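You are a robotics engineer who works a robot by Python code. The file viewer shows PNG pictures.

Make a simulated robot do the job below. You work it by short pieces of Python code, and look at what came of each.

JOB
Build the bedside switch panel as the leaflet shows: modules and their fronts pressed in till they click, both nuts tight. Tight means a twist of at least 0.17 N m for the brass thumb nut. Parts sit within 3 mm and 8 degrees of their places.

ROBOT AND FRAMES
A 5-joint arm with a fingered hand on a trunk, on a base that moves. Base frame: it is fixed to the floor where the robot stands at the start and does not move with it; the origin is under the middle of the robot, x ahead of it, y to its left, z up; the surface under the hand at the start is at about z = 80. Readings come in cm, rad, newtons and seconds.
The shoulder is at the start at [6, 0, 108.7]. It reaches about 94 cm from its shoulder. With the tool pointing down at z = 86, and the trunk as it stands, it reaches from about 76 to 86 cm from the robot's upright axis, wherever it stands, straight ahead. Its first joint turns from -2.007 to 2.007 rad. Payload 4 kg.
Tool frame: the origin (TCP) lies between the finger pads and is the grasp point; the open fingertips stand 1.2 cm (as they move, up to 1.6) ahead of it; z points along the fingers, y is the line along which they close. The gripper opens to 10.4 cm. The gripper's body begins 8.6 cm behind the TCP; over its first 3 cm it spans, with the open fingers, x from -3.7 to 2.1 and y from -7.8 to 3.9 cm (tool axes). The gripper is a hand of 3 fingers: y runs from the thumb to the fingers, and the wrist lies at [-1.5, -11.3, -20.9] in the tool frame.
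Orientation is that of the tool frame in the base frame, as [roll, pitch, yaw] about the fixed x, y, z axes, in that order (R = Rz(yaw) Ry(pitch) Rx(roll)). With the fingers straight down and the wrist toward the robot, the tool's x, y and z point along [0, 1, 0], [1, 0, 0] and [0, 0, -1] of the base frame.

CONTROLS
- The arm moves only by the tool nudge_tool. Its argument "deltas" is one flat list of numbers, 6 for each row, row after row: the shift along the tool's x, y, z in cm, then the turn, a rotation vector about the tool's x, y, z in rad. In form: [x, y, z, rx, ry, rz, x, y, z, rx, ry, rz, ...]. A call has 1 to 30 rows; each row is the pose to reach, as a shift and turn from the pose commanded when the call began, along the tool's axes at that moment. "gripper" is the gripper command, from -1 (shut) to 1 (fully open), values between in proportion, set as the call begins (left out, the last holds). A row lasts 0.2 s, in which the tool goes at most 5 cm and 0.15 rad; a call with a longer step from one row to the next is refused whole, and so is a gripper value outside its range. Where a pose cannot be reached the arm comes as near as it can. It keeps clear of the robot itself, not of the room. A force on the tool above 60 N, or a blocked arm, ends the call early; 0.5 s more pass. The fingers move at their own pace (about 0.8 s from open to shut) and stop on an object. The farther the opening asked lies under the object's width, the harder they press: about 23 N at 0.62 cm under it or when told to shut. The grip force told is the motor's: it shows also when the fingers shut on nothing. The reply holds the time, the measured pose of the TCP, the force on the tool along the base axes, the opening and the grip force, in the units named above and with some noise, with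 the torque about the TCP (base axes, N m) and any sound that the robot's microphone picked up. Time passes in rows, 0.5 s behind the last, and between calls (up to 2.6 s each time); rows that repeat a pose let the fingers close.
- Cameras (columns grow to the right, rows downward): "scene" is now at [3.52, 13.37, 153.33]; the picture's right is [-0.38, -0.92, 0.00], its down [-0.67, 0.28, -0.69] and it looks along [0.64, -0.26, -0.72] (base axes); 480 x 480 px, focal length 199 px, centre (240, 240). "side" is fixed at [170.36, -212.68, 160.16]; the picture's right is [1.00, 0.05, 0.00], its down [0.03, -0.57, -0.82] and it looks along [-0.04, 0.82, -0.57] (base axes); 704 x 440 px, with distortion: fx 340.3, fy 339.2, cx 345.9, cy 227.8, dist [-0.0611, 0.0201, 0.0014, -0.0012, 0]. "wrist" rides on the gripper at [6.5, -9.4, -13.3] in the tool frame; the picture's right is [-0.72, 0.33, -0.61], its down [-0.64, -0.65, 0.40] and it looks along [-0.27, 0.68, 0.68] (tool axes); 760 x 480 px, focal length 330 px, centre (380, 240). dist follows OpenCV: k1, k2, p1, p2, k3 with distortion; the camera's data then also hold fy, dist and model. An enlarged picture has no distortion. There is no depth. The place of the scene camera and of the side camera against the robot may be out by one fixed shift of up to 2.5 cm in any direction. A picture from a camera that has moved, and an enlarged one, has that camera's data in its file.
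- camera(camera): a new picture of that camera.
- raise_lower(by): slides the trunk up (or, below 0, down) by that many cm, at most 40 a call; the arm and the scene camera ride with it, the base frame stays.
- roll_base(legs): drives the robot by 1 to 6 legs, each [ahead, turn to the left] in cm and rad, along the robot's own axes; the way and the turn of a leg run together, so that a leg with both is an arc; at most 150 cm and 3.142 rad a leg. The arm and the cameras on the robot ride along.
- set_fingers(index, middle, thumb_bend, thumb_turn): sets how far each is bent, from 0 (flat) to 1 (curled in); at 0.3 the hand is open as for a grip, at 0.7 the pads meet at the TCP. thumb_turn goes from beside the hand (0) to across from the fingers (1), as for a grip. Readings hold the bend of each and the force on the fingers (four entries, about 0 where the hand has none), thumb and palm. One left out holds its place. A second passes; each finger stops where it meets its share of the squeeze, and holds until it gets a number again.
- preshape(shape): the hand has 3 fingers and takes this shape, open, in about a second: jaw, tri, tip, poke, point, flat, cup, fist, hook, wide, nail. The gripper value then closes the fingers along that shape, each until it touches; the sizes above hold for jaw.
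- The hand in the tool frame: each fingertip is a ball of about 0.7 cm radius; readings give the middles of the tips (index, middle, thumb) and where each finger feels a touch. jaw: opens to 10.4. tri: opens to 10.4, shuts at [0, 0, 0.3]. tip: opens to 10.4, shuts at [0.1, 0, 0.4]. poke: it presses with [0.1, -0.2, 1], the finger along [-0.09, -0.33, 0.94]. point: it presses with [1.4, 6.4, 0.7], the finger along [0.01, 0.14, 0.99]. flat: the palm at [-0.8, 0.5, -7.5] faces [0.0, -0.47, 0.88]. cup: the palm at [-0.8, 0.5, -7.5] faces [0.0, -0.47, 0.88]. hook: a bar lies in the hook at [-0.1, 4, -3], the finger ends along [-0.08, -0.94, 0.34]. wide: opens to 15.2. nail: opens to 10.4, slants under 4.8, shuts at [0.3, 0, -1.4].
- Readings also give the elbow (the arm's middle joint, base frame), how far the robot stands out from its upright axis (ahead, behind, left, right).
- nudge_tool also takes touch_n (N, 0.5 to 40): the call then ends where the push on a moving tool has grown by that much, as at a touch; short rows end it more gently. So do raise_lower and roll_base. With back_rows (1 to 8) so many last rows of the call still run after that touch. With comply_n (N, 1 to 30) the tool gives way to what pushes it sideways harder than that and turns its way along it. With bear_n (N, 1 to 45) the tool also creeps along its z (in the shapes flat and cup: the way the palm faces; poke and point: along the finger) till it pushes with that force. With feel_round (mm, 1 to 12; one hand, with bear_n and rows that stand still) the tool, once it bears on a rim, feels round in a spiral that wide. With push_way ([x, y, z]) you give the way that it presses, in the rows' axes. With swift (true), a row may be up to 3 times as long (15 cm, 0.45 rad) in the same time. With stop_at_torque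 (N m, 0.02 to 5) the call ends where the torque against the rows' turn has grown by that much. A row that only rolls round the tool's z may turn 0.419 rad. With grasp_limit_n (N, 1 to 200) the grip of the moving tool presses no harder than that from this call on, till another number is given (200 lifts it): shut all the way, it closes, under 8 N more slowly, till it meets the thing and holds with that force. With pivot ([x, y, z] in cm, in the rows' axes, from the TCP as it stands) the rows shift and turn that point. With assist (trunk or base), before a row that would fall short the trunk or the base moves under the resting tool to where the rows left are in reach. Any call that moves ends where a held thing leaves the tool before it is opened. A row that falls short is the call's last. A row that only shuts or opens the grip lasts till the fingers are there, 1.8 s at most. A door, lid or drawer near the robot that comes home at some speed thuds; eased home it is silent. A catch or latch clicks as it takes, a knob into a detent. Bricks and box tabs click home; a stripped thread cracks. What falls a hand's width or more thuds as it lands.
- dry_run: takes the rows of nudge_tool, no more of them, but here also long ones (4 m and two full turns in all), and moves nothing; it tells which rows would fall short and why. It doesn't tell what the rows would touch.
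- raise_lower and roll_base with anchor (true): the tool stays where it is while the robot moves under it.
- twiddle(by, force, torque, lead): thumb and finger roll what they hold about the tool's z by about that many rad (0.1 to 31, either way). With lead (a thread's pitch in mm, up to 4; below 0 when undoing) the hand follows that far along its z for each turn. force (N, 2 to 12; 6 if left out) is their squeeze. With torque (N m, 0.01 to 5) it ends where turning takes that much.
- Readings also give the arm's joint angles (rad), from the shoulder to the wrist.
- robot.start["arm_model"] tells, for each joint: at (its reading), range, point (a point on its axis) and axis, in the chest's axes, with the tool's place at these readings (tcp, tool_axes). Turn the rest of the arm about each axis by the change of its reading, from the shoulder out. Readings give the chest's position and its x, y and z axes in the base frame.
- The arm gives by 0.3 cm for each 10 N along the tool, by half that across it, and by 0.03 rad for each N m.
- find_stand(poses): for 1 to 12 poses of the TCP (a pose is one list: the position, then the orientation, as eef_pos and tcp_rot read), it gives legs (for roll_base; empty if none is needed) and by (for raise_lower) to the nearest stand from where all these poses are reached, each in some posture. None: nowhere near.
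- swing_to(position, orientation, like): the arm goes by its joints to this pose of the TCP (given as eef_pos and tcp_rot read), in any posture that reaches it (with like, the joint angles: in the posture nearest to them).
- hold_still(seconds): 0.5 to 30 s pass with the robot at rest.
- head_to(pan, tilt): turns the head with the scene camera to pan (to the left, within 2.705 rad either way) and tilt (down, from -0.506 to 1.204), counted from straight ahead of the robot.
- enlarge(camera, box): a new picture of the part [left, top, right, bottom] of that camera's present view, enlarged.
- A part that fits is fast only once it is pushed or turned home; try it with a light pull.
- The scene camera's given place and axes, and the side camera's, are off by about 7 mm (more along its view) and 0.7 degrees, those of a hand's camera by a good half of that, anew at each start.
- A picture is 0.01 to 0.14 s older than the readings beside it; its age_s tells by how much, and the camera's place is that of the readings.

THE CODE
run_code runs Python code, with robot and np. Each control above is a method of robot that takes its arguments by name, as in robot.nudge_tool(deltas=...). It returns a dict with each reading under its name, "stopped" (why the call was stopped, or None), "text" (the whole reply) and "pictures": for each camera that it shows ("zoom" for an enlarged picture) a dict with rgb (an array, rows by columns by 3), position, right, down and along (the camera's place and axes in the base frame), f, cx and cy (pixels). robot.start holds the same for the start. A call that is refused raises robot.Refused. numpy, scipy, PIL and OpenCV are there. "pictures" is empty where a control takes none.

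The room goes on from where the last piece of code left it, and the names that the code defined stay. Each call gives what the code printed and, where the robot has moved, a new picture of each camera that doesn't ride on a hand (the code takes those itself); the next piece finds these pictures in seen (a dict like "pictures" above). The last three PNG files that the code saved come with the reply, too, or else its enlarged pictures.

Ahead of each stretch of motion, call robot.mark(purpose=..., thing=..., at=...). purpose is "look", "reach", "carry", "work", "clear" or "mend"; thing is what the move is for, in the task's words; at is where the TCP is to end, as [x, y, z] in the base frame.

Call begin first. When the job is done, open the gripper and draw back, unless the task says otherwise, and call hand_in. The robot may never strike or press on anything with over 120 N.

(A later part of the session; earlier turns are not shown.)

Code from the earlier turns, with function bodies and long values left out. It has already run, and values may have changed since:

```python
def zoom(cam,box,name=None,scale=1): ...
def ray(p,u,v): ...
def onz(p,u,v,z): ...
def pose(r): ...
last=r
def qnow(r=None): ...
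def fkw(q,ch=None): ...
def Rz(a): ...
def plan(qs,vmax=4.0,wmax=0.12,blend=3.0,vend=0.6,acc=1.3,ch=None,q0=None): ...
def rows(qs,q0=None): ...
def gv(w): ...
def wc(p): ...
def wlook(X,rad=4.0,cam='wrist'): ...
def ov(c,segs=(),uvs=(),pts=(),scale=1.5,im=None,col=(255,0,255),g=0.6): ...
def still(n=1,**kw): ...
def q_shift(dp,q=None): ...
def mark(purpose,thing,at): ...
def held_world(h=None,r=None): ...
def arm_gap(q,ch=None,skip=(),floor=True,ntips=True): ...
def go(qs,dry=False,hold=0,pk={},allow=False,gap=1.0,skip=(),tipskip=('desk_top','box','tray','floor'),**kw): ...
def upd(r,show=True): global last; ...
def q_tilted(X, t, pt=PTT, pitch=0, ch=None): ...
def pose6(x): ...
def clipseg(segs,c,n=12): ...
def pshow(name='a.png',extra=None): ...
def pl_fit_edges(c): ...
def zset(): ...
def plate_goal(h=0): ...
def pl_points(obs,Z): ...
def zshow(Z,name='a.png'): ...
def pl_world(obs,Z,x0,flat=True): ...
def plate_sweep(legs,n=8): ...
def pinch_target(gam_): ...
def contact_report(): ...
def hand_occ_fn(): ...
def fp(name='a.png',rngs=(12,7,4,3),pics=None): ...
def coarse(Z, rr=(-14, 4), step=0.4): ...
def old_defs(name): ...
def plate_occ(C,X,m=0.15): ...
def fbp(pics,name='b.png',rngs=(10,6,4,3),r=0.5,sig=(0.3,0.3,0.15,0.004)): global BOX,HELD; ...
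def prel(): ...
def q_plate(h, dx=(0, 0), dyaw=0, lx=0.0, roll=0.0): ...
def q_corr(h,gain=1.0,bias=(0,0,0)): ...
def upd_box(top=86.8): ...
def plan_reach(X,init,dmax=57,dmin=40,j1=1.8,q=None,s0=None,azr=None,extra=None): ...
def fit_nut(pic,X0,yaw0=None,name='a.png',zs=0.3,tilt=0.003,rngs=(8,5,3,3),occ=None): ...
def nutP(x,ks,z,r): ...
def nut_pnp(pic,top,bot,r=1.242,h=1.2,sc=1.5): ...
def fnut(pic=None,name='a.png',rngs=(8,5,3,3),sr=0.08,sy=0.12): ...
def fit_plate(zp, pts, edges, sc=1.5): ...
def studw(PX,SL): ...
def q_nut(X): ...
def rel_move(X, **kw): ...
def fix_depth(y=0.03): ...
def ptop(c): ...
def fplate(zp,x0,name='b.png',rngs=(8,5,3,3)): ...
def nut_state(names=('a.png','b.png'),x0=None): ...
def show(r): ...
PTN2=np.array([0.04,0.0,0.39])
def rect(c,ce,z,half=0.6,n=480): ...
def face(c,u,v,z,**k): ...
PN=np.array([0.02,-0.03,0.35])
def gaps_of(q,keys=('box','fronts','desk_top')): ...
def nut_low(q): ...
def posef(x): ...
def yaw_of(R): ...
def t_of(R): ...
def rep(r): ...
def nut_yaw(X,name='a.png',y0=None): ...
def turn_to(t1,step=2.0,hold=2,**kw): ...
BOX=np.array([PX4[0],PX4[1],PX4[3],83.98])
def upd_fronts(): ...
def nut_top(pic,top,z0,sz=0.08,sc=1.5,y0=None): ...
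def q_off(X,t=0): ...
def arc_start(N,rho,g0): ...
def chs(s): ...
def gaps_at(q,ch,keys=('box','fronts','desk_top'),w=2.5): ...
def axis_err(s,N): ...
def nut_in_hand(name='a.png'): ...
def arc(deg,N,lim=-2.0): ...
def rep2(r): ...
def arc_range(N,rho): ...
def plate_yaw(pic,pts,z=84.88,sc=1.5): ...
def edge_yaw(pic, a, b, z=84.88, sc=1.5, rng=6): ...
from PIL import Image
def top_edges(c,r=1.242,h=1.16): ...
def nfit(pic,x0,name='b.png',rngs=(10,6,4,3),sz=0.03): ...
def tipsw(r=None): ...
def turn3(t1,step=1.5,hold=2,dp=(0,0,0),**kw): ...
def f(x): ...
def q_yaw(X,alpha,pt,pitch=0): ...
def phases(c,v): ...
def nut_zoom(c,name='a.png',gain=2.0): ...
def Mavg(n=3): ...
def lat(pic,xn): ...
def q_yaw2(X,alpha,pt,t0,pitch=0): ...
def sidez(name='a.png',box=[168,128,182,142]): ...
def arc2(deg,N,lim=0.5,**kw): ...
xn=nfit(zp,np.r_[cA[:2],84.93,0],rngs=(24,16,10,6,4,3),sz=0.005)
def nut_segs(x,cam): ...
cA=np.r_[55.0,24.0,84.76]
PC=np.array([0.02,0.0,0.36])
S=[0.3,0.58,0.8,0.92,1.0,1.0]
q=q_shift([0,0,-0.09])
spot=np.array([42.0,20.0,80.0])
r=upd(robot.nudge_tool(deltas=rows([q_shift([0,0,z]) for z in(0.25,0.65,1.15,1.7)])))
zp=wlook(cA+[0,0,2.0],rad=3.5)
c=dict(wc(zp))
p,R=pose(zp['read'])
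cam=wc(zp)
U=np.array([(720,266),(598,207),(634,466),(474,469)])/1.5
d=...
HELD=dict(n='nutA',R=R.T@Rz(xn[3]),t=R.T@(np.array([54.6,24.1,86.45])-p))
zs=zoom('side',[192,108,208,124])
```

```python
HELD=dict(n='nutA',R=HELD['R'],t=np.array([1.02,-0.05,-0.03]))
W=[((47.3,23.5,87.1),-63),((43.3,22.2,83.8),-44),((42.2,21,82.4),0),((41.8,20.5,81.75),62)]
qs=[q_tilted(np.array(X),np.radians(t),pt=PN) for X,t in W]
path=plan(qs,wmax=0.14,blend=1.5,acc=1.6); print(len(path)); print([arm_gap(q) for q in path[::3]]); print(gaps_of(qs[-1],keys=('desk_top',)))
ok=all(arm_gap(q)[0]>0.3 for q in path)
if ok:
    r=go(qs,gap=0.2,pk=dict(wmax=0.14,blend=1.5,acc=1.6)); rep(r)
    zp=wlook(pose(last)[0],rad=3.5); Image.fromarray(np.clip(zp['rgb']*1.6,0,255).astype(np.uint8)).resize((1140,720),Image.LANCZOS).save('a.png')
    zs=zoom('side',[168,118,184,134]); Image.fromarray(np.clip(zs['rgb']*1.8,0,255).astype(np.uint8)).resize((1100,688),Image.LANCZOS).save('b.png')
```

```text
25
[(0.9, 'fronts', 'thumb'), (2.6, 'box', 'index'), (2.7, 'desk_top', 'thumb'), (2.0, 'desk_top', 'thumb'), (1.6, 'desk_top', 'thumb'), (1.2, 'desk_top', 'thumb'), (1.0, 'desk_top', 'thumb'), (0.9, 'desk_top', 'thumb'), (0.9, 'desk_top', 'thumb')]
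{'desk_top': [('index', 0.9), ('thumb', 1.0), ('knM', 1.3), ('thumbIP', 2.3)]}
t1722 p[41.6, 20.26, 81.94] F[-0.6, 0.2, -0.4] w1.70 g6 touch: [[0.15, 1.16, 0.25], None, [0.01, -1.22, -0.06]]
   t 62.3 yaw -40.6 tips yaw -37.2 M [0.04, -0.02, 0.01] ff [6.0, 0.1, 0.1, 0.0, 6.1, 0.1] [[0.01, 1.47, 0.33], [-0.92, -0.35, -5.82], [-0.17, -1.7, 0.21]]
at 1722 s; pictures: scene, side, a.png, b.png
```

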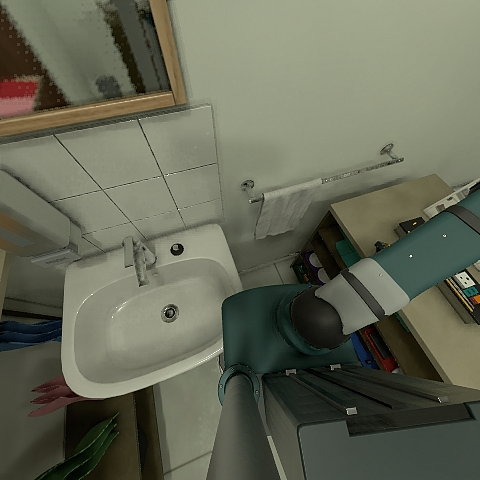

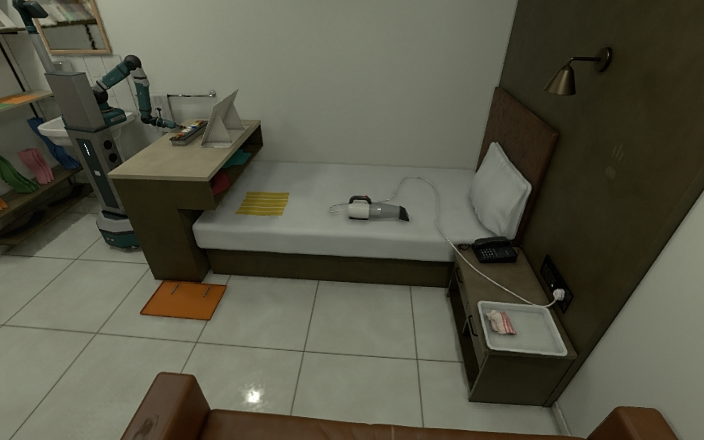

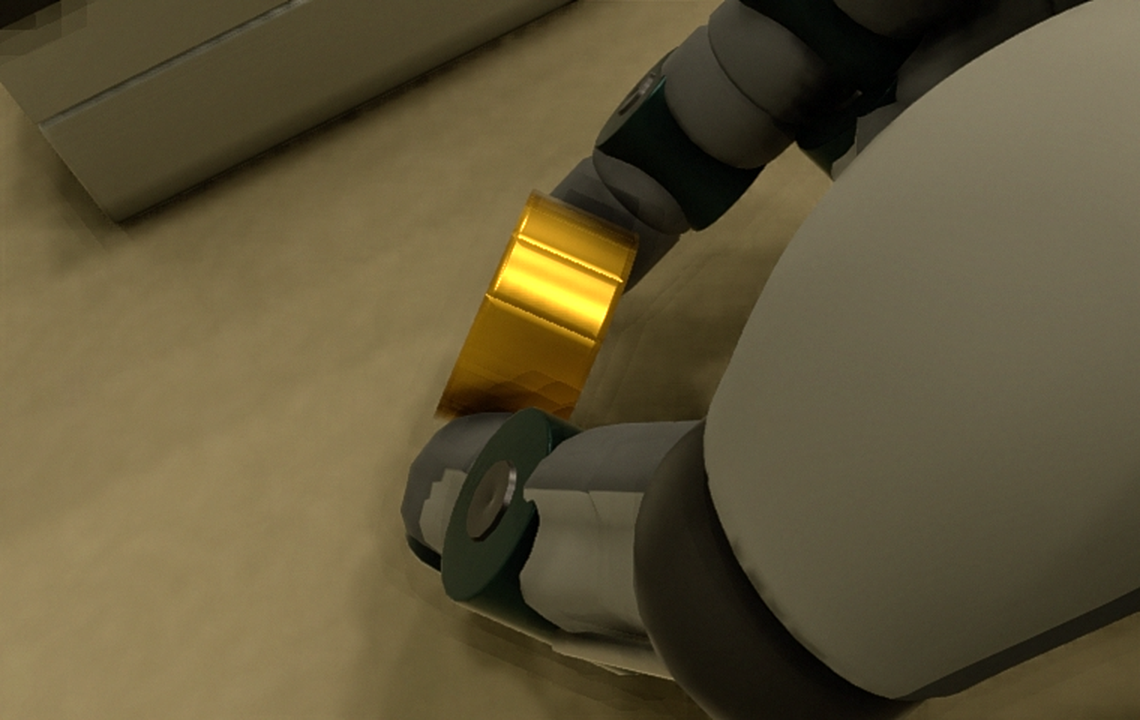

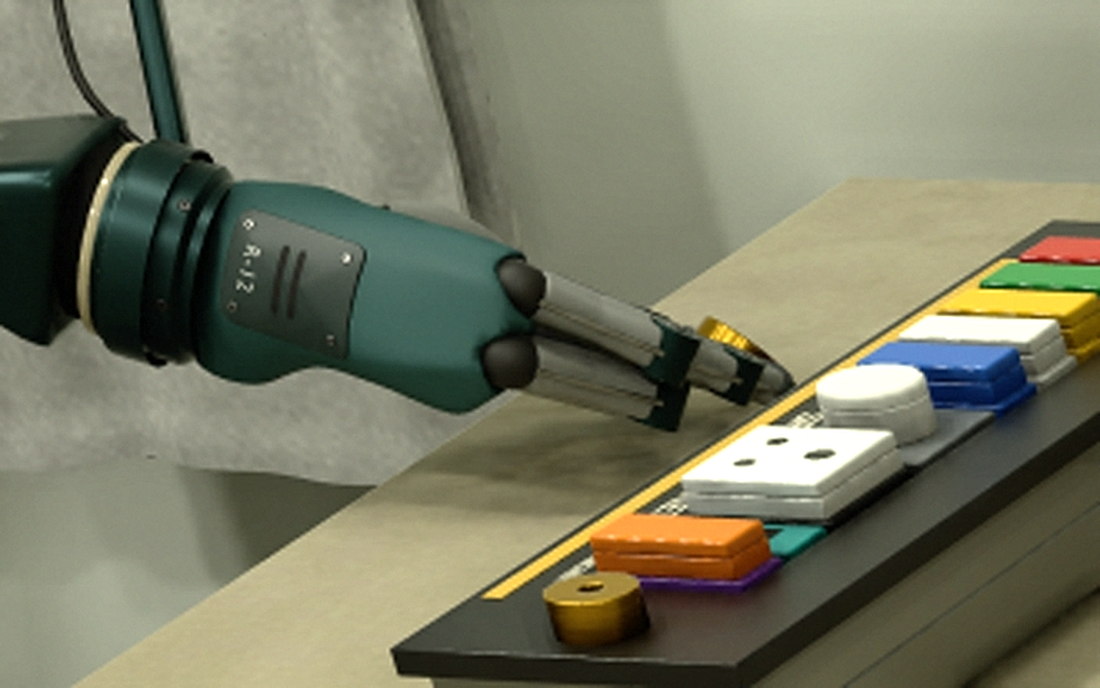

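```python
p,R=fkw(qnow()); X=p+R@PN
path=[q_tilted(X+[0,0,-dz],np.radians(t),pt=PN) for dz,t in((0.25,63.3),(0.48,64.3),(0.66,65),(0.8,65),(0.92,65),(1.02,65))]
r=upd(robot.nudge_tool(deltas=rows(path),touch_n=1.8)); rep(r)
mark('clear','brass thumb nut (stud 1)',pose(r)[0]+[0,0,3])
r=still(2,gripper=gv(3.7)); rep(r); HELD=None
zp=wlook(pose(last)[0],rad=3.5); Image.fromarray(np.clip(zp['rgb']*1.6,0,255).astype(np.uint8)).resize((1140,720),Image.LANCZOS).save('a.png')
```

```text
t1724 p[41.59, 20.26, 80.93] F[-0.5, -0.2, 1.0] w1.74 g6 touch: [[0.13, 1.11, 0.22], None, [0.03, -1.35, 0.1]] stopped: stopped in row 6: the force on the tool changed by as much as was asked; the commanded pose now lies on the ro
   t 64.8 yaw -41.3 tips yaw -39.7 M [0.01, -0.01, 0.02] ff [6.4, 0.1, 0.0, 0.0, 7.0, 0.0] [[0.11, 1.45, 0.38], [-0.92, -0.35, -5.82], [0.05, -1.68, 0.31]]
t1725 p[41.58, 20.27, 80.91] F[0.13, 0.2, 0.76] w3.65 g0
   t 64.8 yaw -41.3 tips yaw -40.9 M [0.01, -0.02, 0.03] ff [0.1, 0.1, 0.0, 0.1, 0.4, 0.0] [[0.11, 2.35, 0.29], [-0.75, -0.29, -4.86], [0.15, -2.47, 0.24]]
at 1725 s; pictures: scene, side, a.png
```

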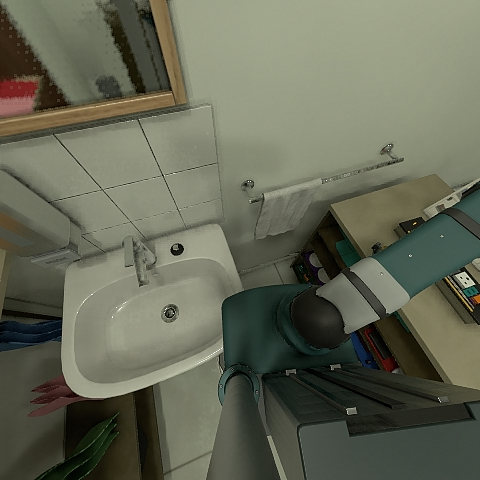

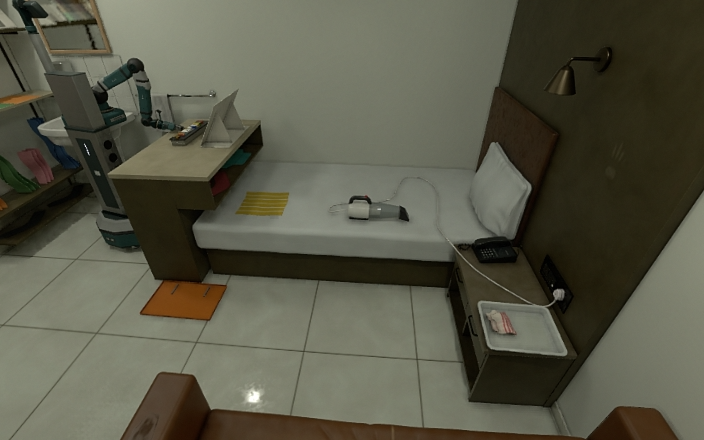

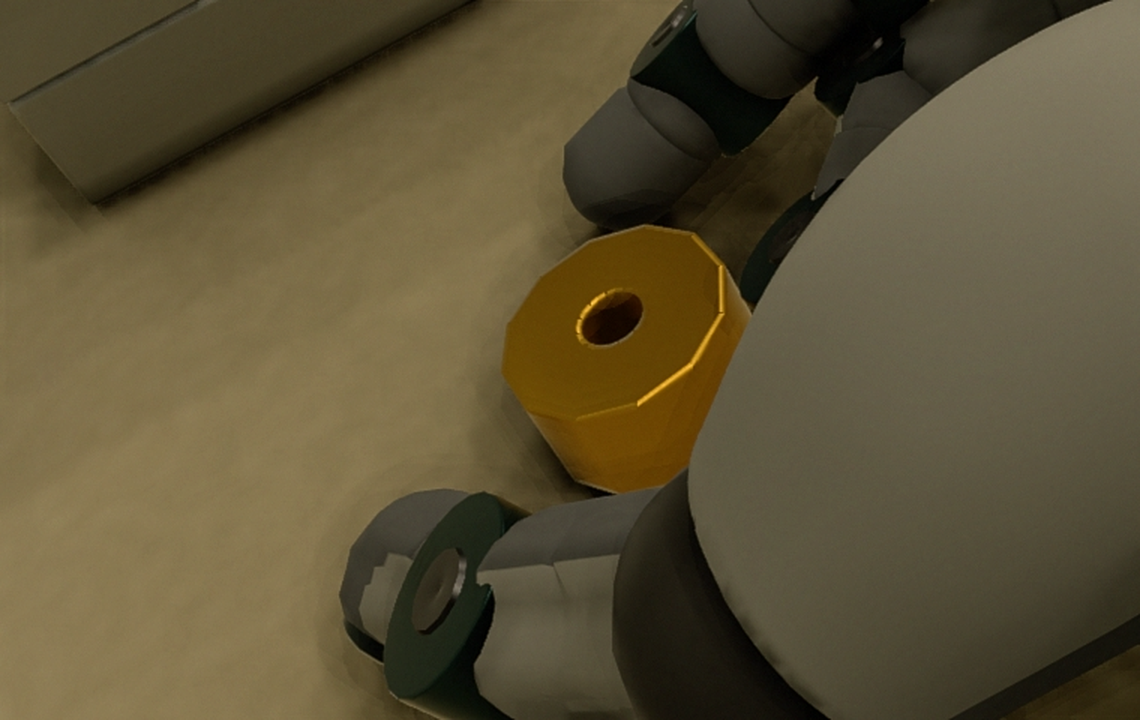

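```python
top={0:(590,240),1:(645,225),2:(697,233),3:(724,266),4:(724,313),5:(693,364),6:(639,406),7:(579,420),8:(530,414),9:(503,375),10:(507,324),11:(540,277)}
xq=nut_top(zp,top,80.1,sz=0.08)
mark('reach','brass thumb nut (stud 1)',xq[:3]+[0,0,1.3])
last['stopped']=None
q1=q_shift([0,0,1.6]); q2=q_tilted(np.r_[xq[:2],83.0],0,pt=PTN2); print(yaw_of(fkw(q2)[1]))
r=go([q1,q2],gap=0.5,pk=dict(blend=0.8,wmax=0.14),hold=1,gripper=gv(3.5)); rep(r)
zp=wlook(xq[:3]+[0,0,1.0],rad=2.2); Image.fromarray(np.clip(zp['rgb']*2,0,255).astype(np.uint8)).resize((1140,720),Image.LANCZOS).save('a.png')
xn=nfit(zp,np.r_[xq[:2],80.1,xq[3]],rngs=(24,16,10,6,4,3),sz=0.005)
```

```text
nut [41.082 19.656 80.077] vertex 0 at -6.9 res 0.85
11.01567297003472
t1729 p[41.21, 19.61, 83.39] F[-0.4, -0.3, 0.3] w3.49 g0
   t -0.1 yaw 10.9 tips yaw 11.6 M [-0.02, -0.02, 0.02] ff [0.1, 0.1, 0.0, 0.1, 0.1, 0.0] [[0.02, 2.58, 0.39], [-0.78, -0.39, -4.67], [-0.04, -2.63, 0.32]]
nut [41.217 19.817 80.099] vertex -6.57 203 0.84 [0.003 0.002 0.004 0.008]
at 1729 s; pictures: scene, side, a.png, b.png
```

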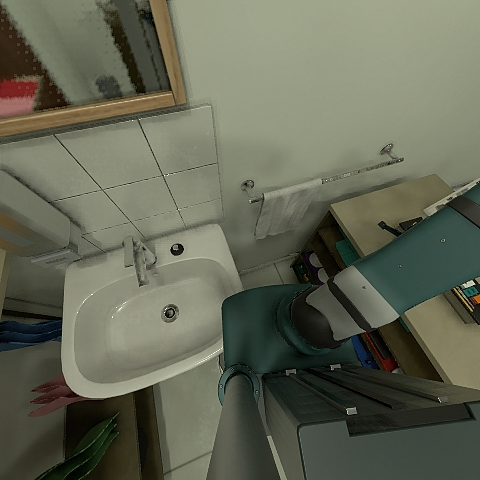

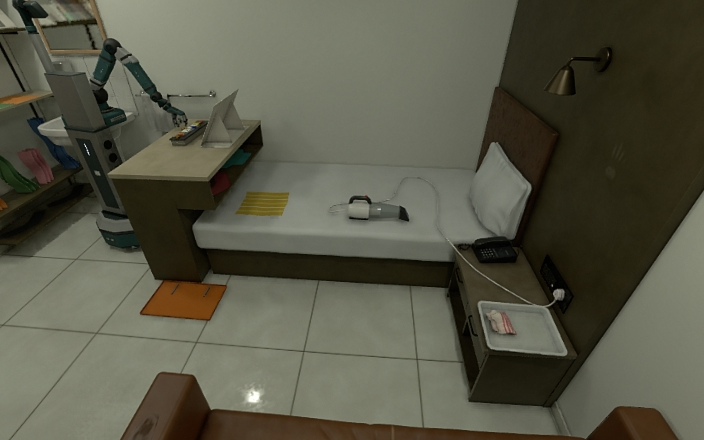

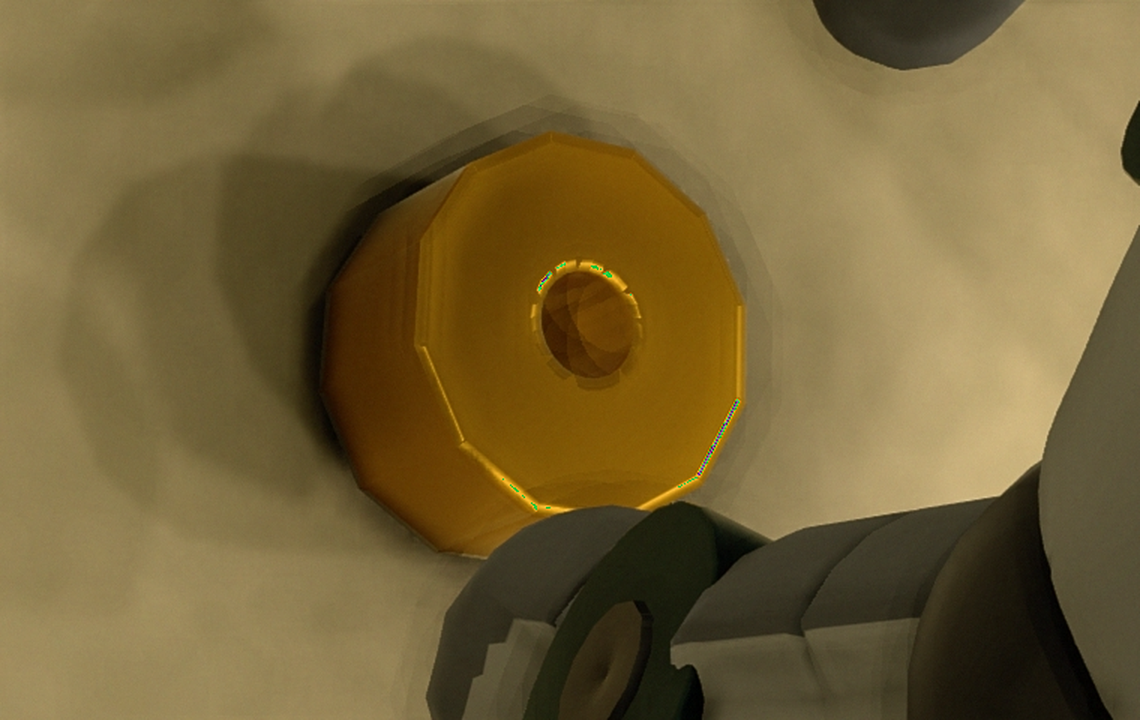

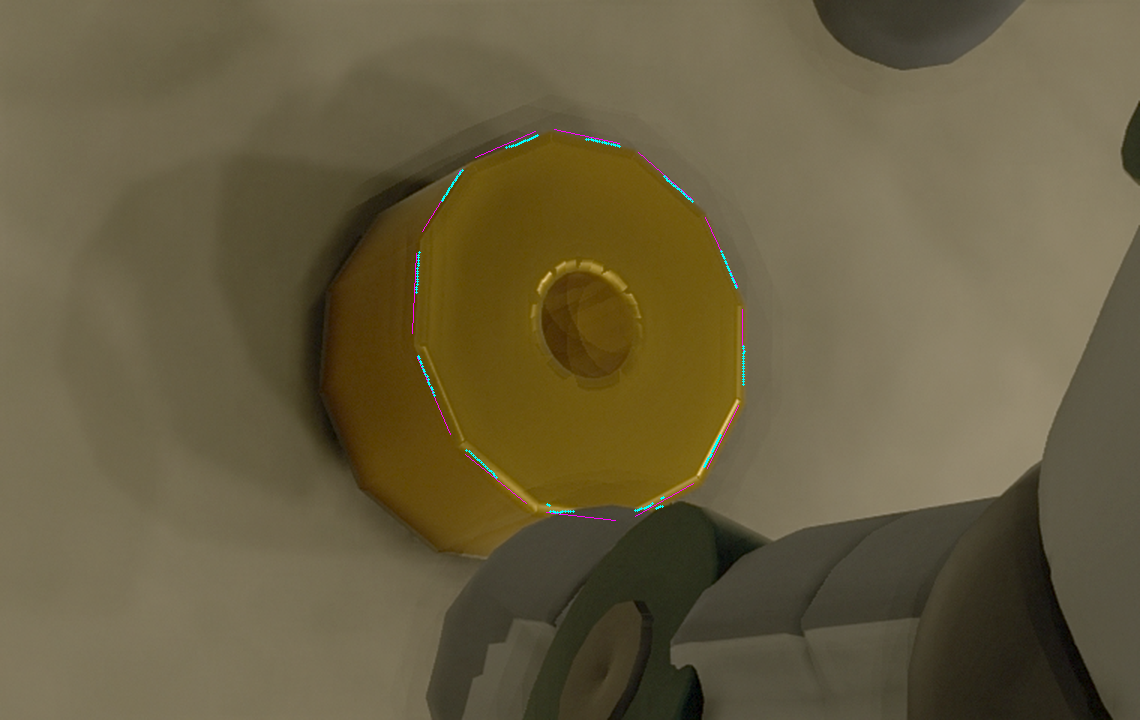

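```python
xn=nfit(zp,xn,rngs=(6,4,3,3),sz=0.1)
p,R=pose(zp['read']); z0=np.clip(xn[2],79.9,80.1); d=np.r_[xn[:2],z0+0.9]-(p+R@np.array([0.02,0,0.39])); print(d)
S=[0.3,0.58,0.8,0.92,1.0,1.0]
r=upd(robot.nudge_tool(deltas=rows([q_shift(d*np.array([1,1,s]) if s>0.5 else d*s) for s in S]),touch_n=2)); rep(r)
zp=wlook(xn[:3]+[0,0,1.0],rad=2.2); xn=nfit(zp,xn,rngs=(16,10,6,4,3),sz=0.1); print(tipsw()-xn[:3])
```

```text
nut [41.328 19.769 79.93 ] vertex -7.34 200 0.91 [0.01  0.004 0.015 0.015]
[ 0.118  0.139 -2.17 ]
t1730 p[41.19, 19.87, 81.33] F[0.2, 0.4, 0.7] w3.49 g0
   t 0.1 yaw 10.9 tips yaw 11.6 M [0.04, -0.01, -0.01] ff [0.1, 0.0, 0.0, 0.0, 0.0, 0.0] [[0.02, 2.58, 0.39], [-0.78, -0.39, -4.67], [-0.04, -2.63, 0.32]]
nut [41.399 19.787 79.834] vertex -7.76 208 0.86 [0.01  0.004 0.013 0.015]
[[ 2.323  0.592  1.126]
 [-0.479 -0.768  6.162]
 [-2.782 -0.452  1.156]]
at 1730 s; pictures: scene, side, b.png
```

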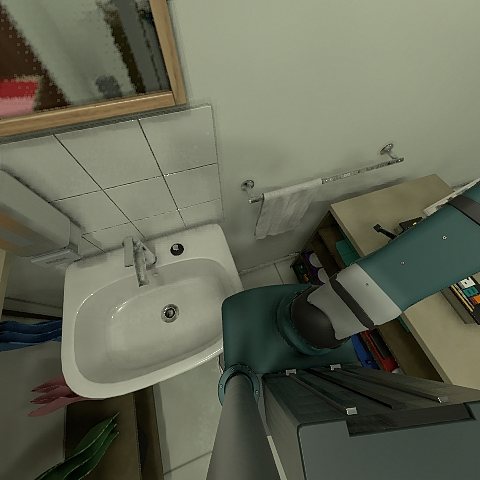

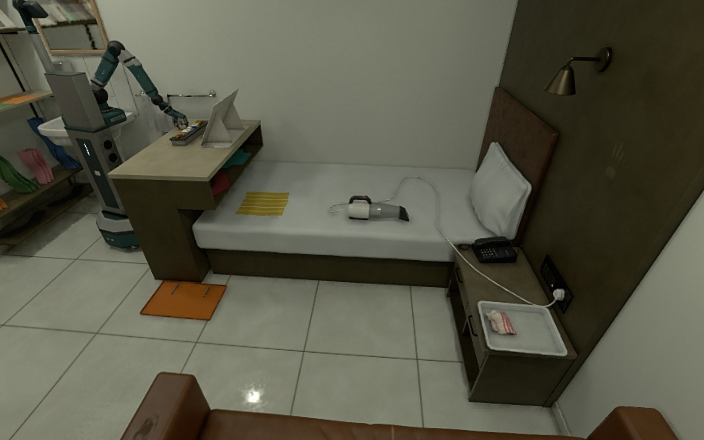

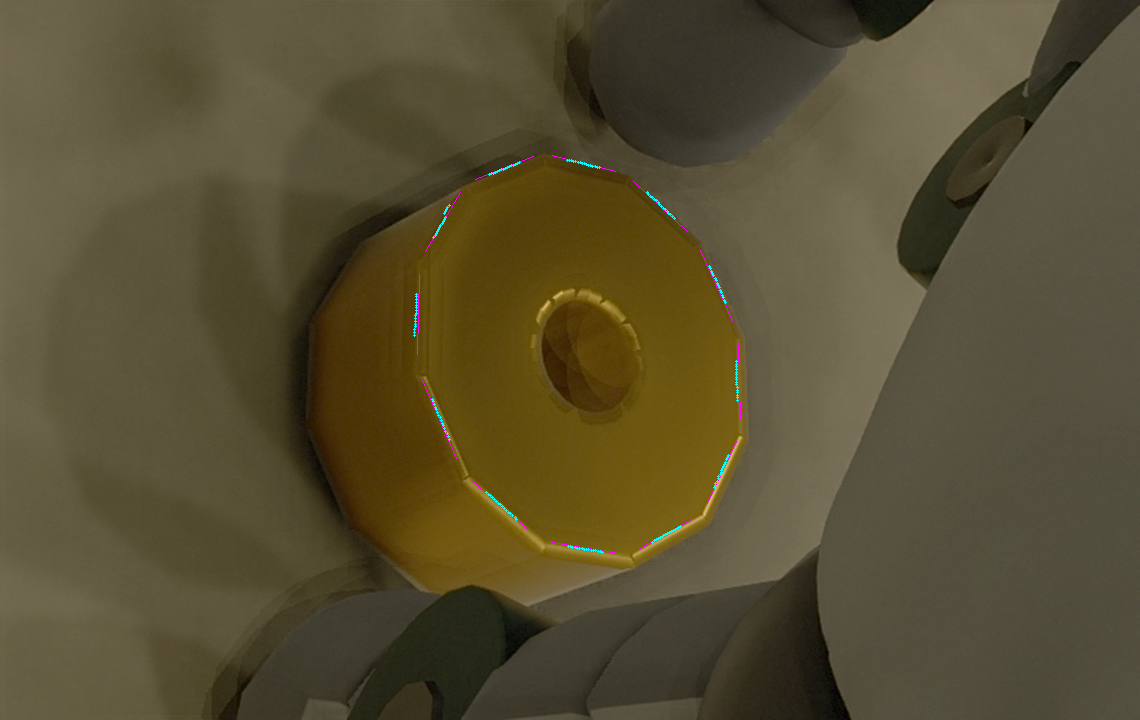

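```python
q=q_shift([0.08,-0.02,-0.08])
r=upd(robot.nudge_tool(deltas=rows([q,q]),touch_n=2)); rep(r); last['stopped']=None
r=still(2,gripper=-1,grasp_limit_n=7.5); rep(r)
assert 1.5<r['width']<2.35 and r['touch'][0] is not None and r['touch'][2] is not None
p,R=pose(r); HELD=dict(n='nutA',R=R.T@Rz(xn[3]),t=np.array([0.02,-0.03,p[2]-80.03]))
sA=np.array([54.55,24.07,84.85]); mark('carry','brass thumb nut (stud 1)',sA+[0,0,1.6])
r=upd(robot.nudge_tool(deltas=rows([q_shift([0,0,z]) for z in(0.4,1.1,2.0)]))); rep(r)
fnut(name='a.png',rngs=(16,10,6,4,3)); fix_depth(np.mean(np.array(r['fingertips'])[[0,2],1]))
```

```text
t1731 p[41.18, 19.87, 81.28] F[-0.3, 0.0, 1.4] w3.57 g0 touch: [None, None, [0.42, -2.8, 1.19]] stopped: stopped in row 2: the force on the tool changed by as much as was asked; the commanded pose now lies on the ro
   t 0.1 yaw 11.0 tips yaw 11.6 M [0.04, 0.0, 0.02] ff [0.0, 0.0, 0.0, 0.0, 0.8, 0.0] [[0.02, 2.58, 0.39], [-0.78, -0.39, -4.67], [-0.04, -2.63, 0.32]]
t1733 p[41.17, 19.69, 81.17] F[-0.18, -0.07, 0.56] w2.13 g8 touch: [[-0.15, 1.34, 0.33], None, [0.2, -1.23, 0.42]]
   t 0.2 yaw 11.0 tips yaw 10.3 M [-0.01, 0.03, 0.02] ff [6.2, 0.1, 0.1, 0.0, 6.8, 0.0] [[0.01, 1.91, 0.36], [-0.78, -0.32, -5.4], [0.05, -1.62, 0.31]]
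t1734 p[41.21, 19.8, 83.19] F[0.2, 0.1, -0.6] w2.13 g7 touch: [[-0.13, 1.32, 0.37], None, [0.24, -1.06, 0.28]]
   t 0.2 yaw 11.0 tips yaw 8.9 M [-0.02, 0.01, 0.0] ff [5.9, 0.0, 0.0, 0.0, 6.1, 0.0] [[0.01, 1.91, 0.36], [-0.82, -0.24, -5.87], [0.14, -1.68, 0.23]]
held origin [-0.     0.064  1.148] centre [0.005 0.09  0.348] axis [ 0.007  0.032 -0.999] change [-0.02  0.11  0.01] [-0.6  1.3  1. ] 117 0.91 [0.012 0.024 0.033 0.007 0.005 0.019]
origin [-0.017  0.089  1.184]
at 1734 s; pictures: scene, side, a.png
```

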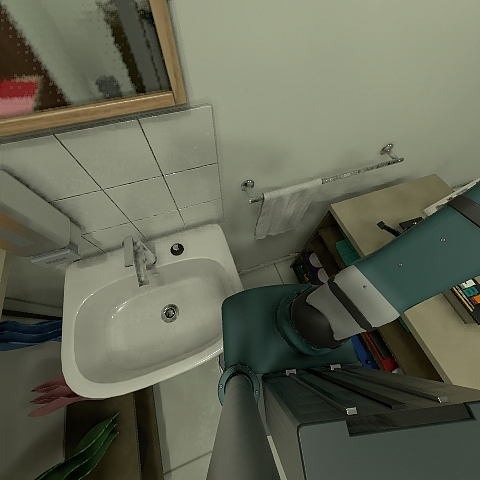

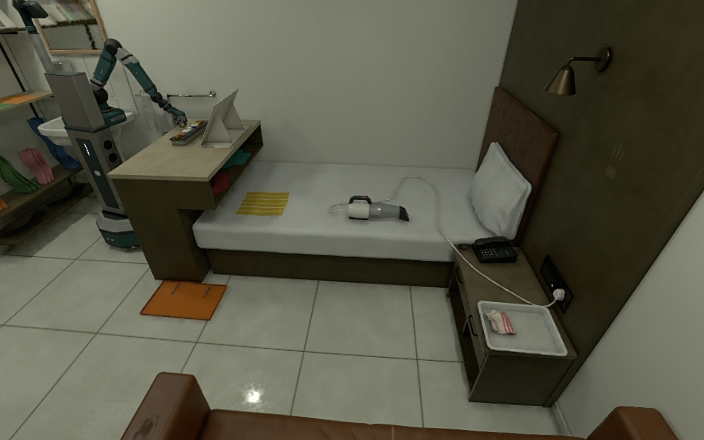

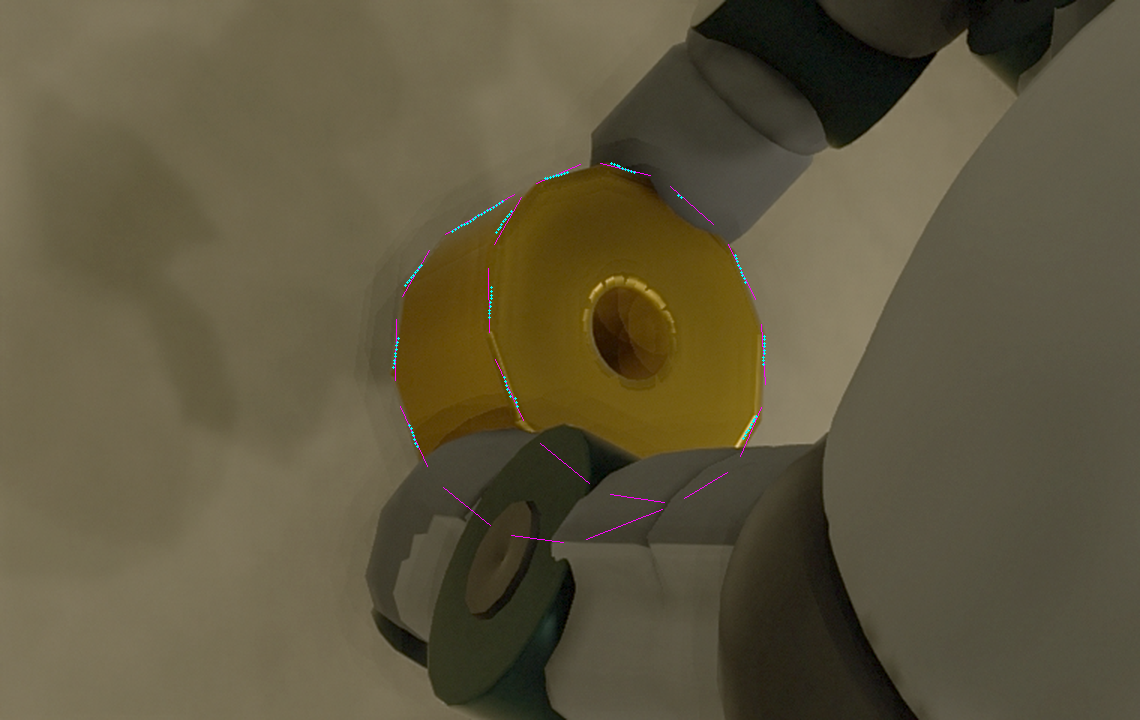

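```python
PH=HELD['t'].copy()
qs=[q_tilted(np.array(X),0,pt=PH) for X in([43.5,20.6,87.6],[54.5,24.07,87.7])]
r=go(qs,gap=0.5,hold=1,pk=dict(blend=3.0)); rep(r)
zp=wlook(sA+[0,0,1.6],rad=4.5); Image.fromarray(np.clip(zp['rgb']*1.7,0,255).astype(np.uint8)).resize((1140,720),Image.LANCZOS).save('a.png')
zn=wlook(sA+[0,0,2.2],rad=2.6); Image.fromarray(np.clip(zn['rgb']*1.7,0,255).astype(np.uint8)).resize((1140,720),Image.LANCZOS).save('b.png')
```

```text
t1736 p[54.54, 23.93, 89.03] F[-0.9, 1.0, -0.2] w2.05 g8 touch: [[-0.13, 1.35, 0.43], None, [0.08, -1.12, 0.24]]
   t -0.2 yaw 12.9 tips yaw 13.5 M [0.0, -0.05, 0.02] ff [5.9, 0.0, 0.1, 0.0, 5.9, 0.0] [[0.01, 1.91, 0.36], [-0.82, -0.24, -5.87], [-0.03, -1.79, 0.33]]
at 1736 s; pictures: scene, side, a.png, b.png
```

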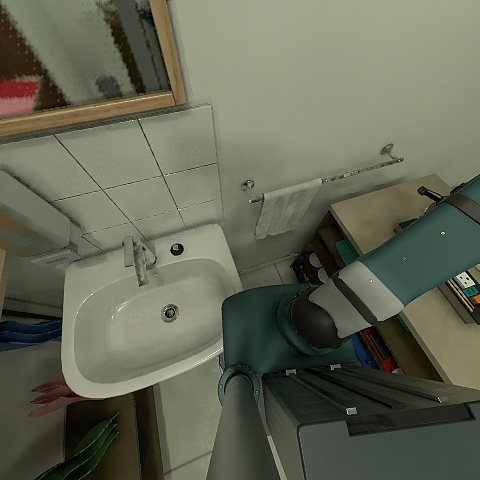

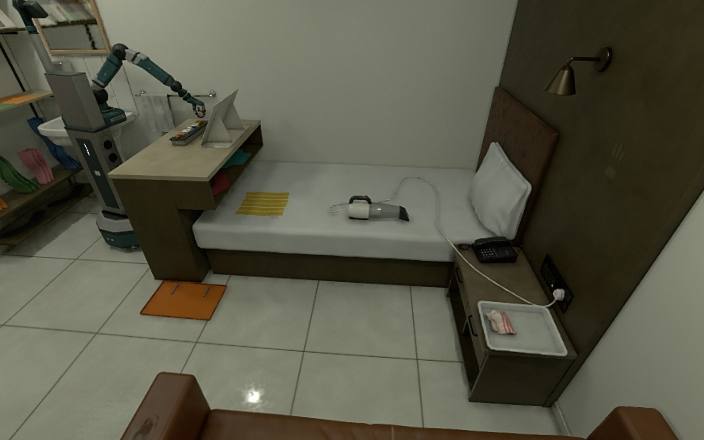

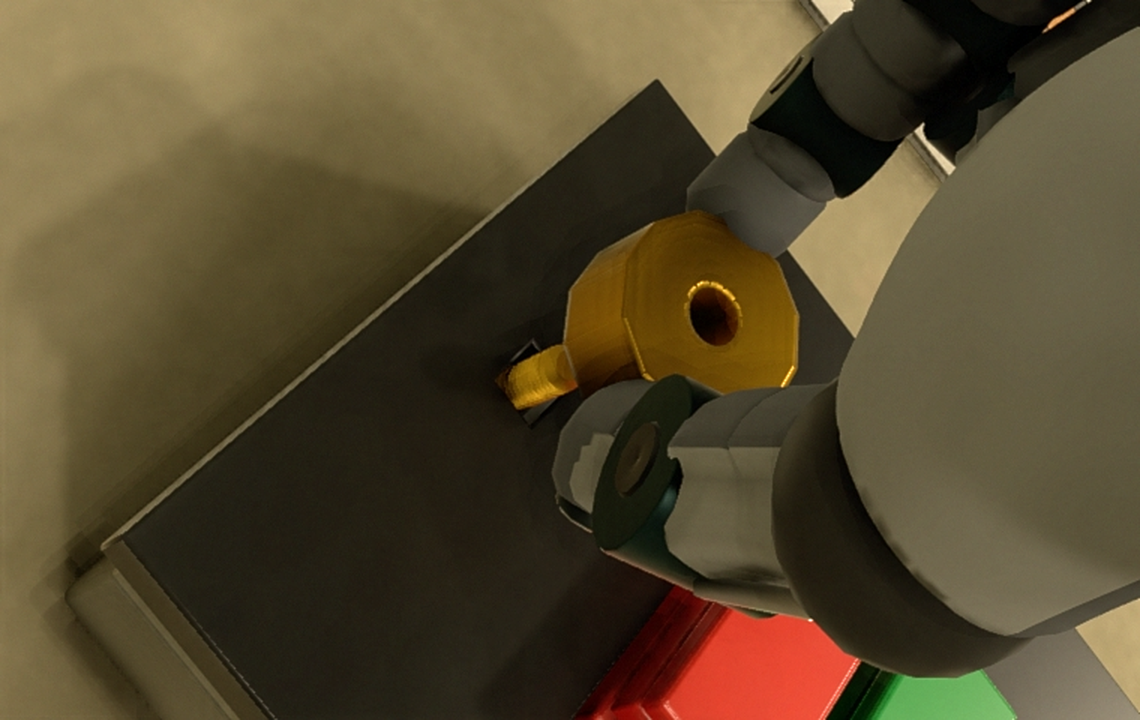

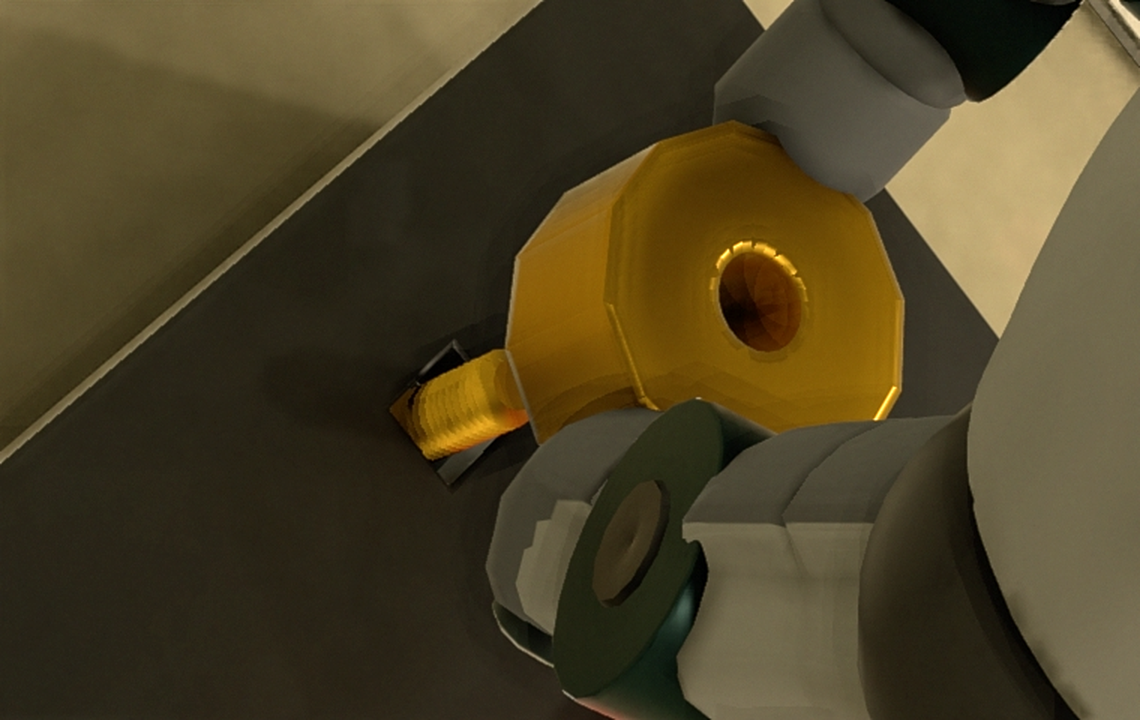

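```python
fnut(zn,name='a.png'); fix_depth(0.06); Rw,tw=held_world(r=zn['read']); print('nut bottom',tw,Rw[:,2])
Rr,tt=fplate(zp,np.r_[BOX[:2]+[0.1,0],84.03,BOX[2]],name='b.png',rngs=(16,10,5,3,3))
stud=tt+Rr@np.array([0.08,17.05,0.82]); print('stud by plate',stud)
c=wc(zn); zpl=stud[2]
# silhouette points of the stud's two sides
Ls=[(432,379),(495,350)]; Rs=[(470,444),(525,424)]
def side_res(x):
    o=[]
    for pts,sg in((Ls,1),(Rs,-1)):
        for uv in pts:
            O,d=ray(c,uv[0]/1.5,uv[1]/1.5); n=np.array([-d[1],d[0]])/np.hypot(d[0],d[1]); o.append((O[:2]-x[:2])@n-sg*x[2])
    return o
print('hole corners',[onz(c,u/1.5,v/1.5,zpl).round(2) for u,v in((456,339),(388,409),(451,491))])
print('stud top',onz(c,517/1.5,388/1.5,zpl+0.9)); print(np.round(side_res(np.r_[stud[:2],0.28]),3))
```

```text
held origin [-0.125  0.244  1.422] centre [-0.121  0.262  0.622] axis [ 0.005  0.022 -1.   ] change [-0.11  0.15  0.24] [ 0.3 -0.5 -4.8] 127 0.97 [0.008 0.012 0.018 0.004 0.004 0.019]
origin [0.013 0.042 1.131]
nut bottom [54.576 23.947 87.899] [0.022 0.015 1.   ]
plate at stud [54.409 24.064 85.341] yaw -3.15 [-0.08 -0.04] 116 1.0 [0.02  0.006 0.044 0.001 0.003 0.004]
stud by plate [54.492 24.109 85.341]
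hole corners [array([54.99, 24.46, 85.34]), array([54.17, 24.48, 85.34]), array([54.12, 23.7 , 85.34])]
stud top [54.559 24.066 86.241]
[0.022 0.021 0.025 0.004]
at 1736 s; pictures: a.png, b.png
```

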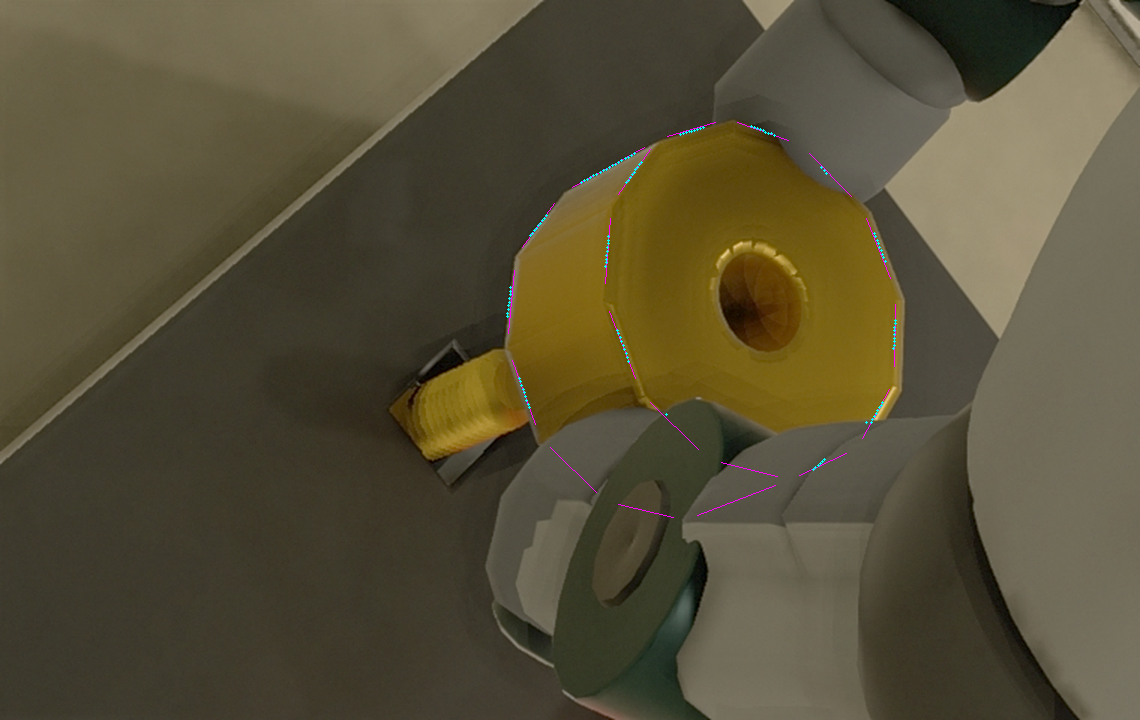

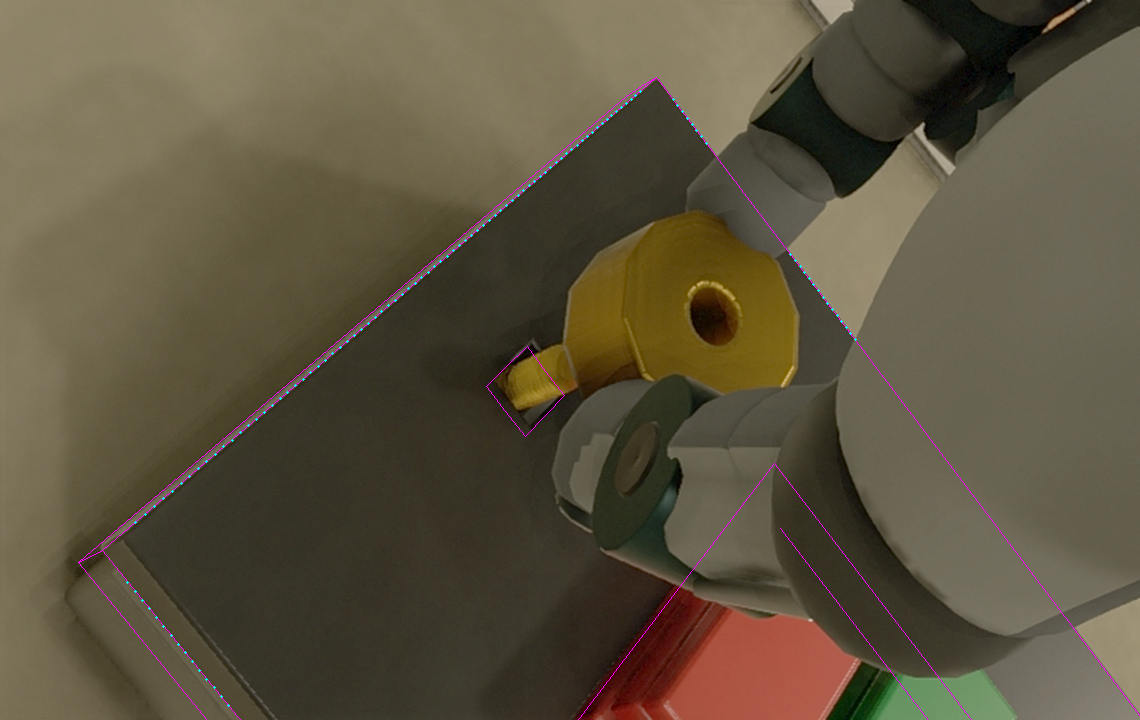

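```python
c=wc(zp); cn=wc(zn)
for z in(84.7,84.8,84.9,85.0):
    A,B=onz(c,657/1.5,79/1.5,z),onz(c,123/1.5,539/1.5,z); H=np.array([onz(cn,u/1.5,v/1.5,z) for u,v in((456,339),(451,491))]).mean(0)
    print(z,np.linalg.norm(A-B).round(3),'mid',((A+B)/2)[:2].round(2),'hole',H[:2].round(2),'stud top',onz(cn,517/1.5,388/1.5,z+0.9)[:2].round(2))
print(pose(zp['read'])[0],pose(zn['read'])[0],last['eef_pos'])
zs=zoom('side',[192,108,208,124]); Image.fromarray(np.clip(zs['rgb']*1.8,0,255).astype(np.uint8)).resize((1100,688),Image.LANCZOS).save('b.png')
```

```text
84.7 10.085 mid [55.   25.92] hole [54.94 23.93] stud top [54.96 23.9 ]
84.8 10.029 mid [54.94 25.94] hole [54.88 23.95] stud top [54.9  23.93]
84.9 9.973 mid [54.88 25.95] hole [54.82 23.98] stud top [54.83 23.95]
85.0 9.916 mid [54.82 25.96] hole [54.76 24.  ] stud top [54.77 23.98]
[54.54 23.93 89.03] [54.54 23.93 89.03] [54.54, 23.93, 89.03]
at 1736 s; pictures: b.png
```

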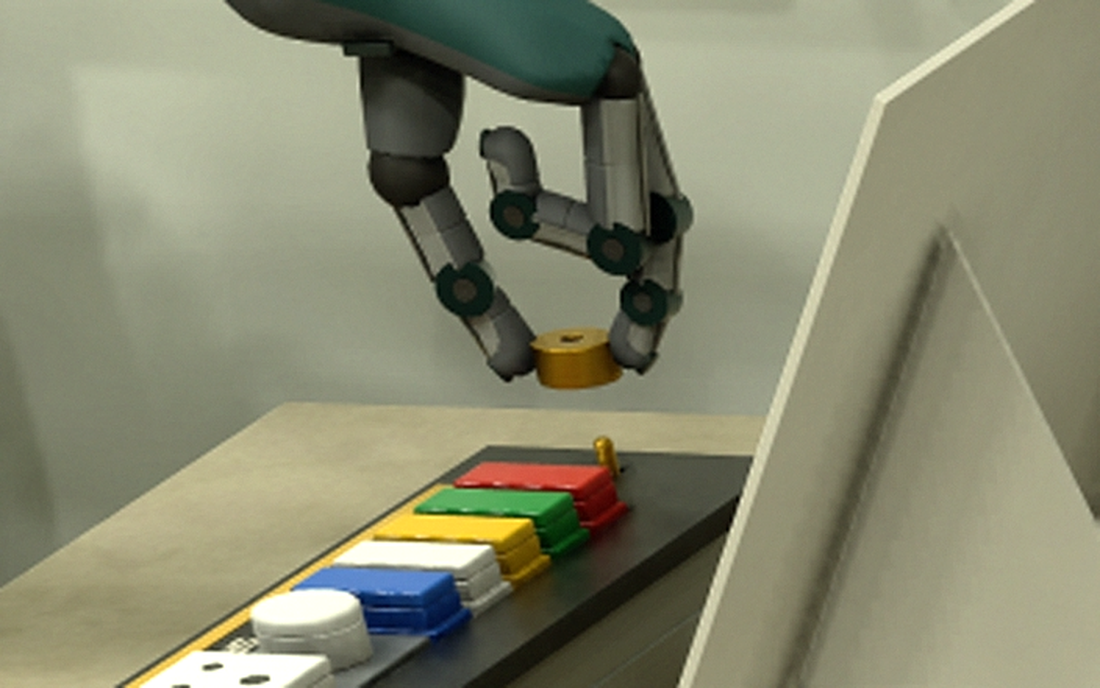

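```python
d=np.array([0.22,0.0,86.15-87.9])
r=upd(robot.nudge_tool(deltas=rows([q_shift(d*np.array([min(1,1.5*s),1,s])) for s in(0.35,0.7,0.92,1,1)]))); rep(r)
zp=wlook(sA+[0,0,1.6],rad=4.5); Image.fromarray(np.clip(zp['rgb']*1.7,0,255).astype(np.uint8)).resize((1140,720),Image.LANCZOS).save('a.png')
zs=zoom('side',[192,108,208,124]); im=Image.fromarray(np.clip(zs['rgb']*2.0,0,255).astype(np.uint8)); im.crop((310,230,460,325)).resize((1200,760),Image.LANCZOS).save('b.png')
```

```text
t1737 p[54.71, 23.99, 87.2] F[0.4, -0.5, 0.0] w2.05 g8 touch: [[-0.07, 1.35, 0.37], None, [0.05, -1.06, 0.25]]
   t -0.2 yaw 12.8 tips yaw 13.4 M [0.01, 0.01, 0.0] ff [6.0, 0.0, 0.0, 0.0, 5.9, 0.1] [[0.01, 1.91, 0.36], [-0.82, -0.24, -5.87], [-0.03, -1.79, 0.33]]
at 1737 s; pictures: scene, side, a.png, b.png
```

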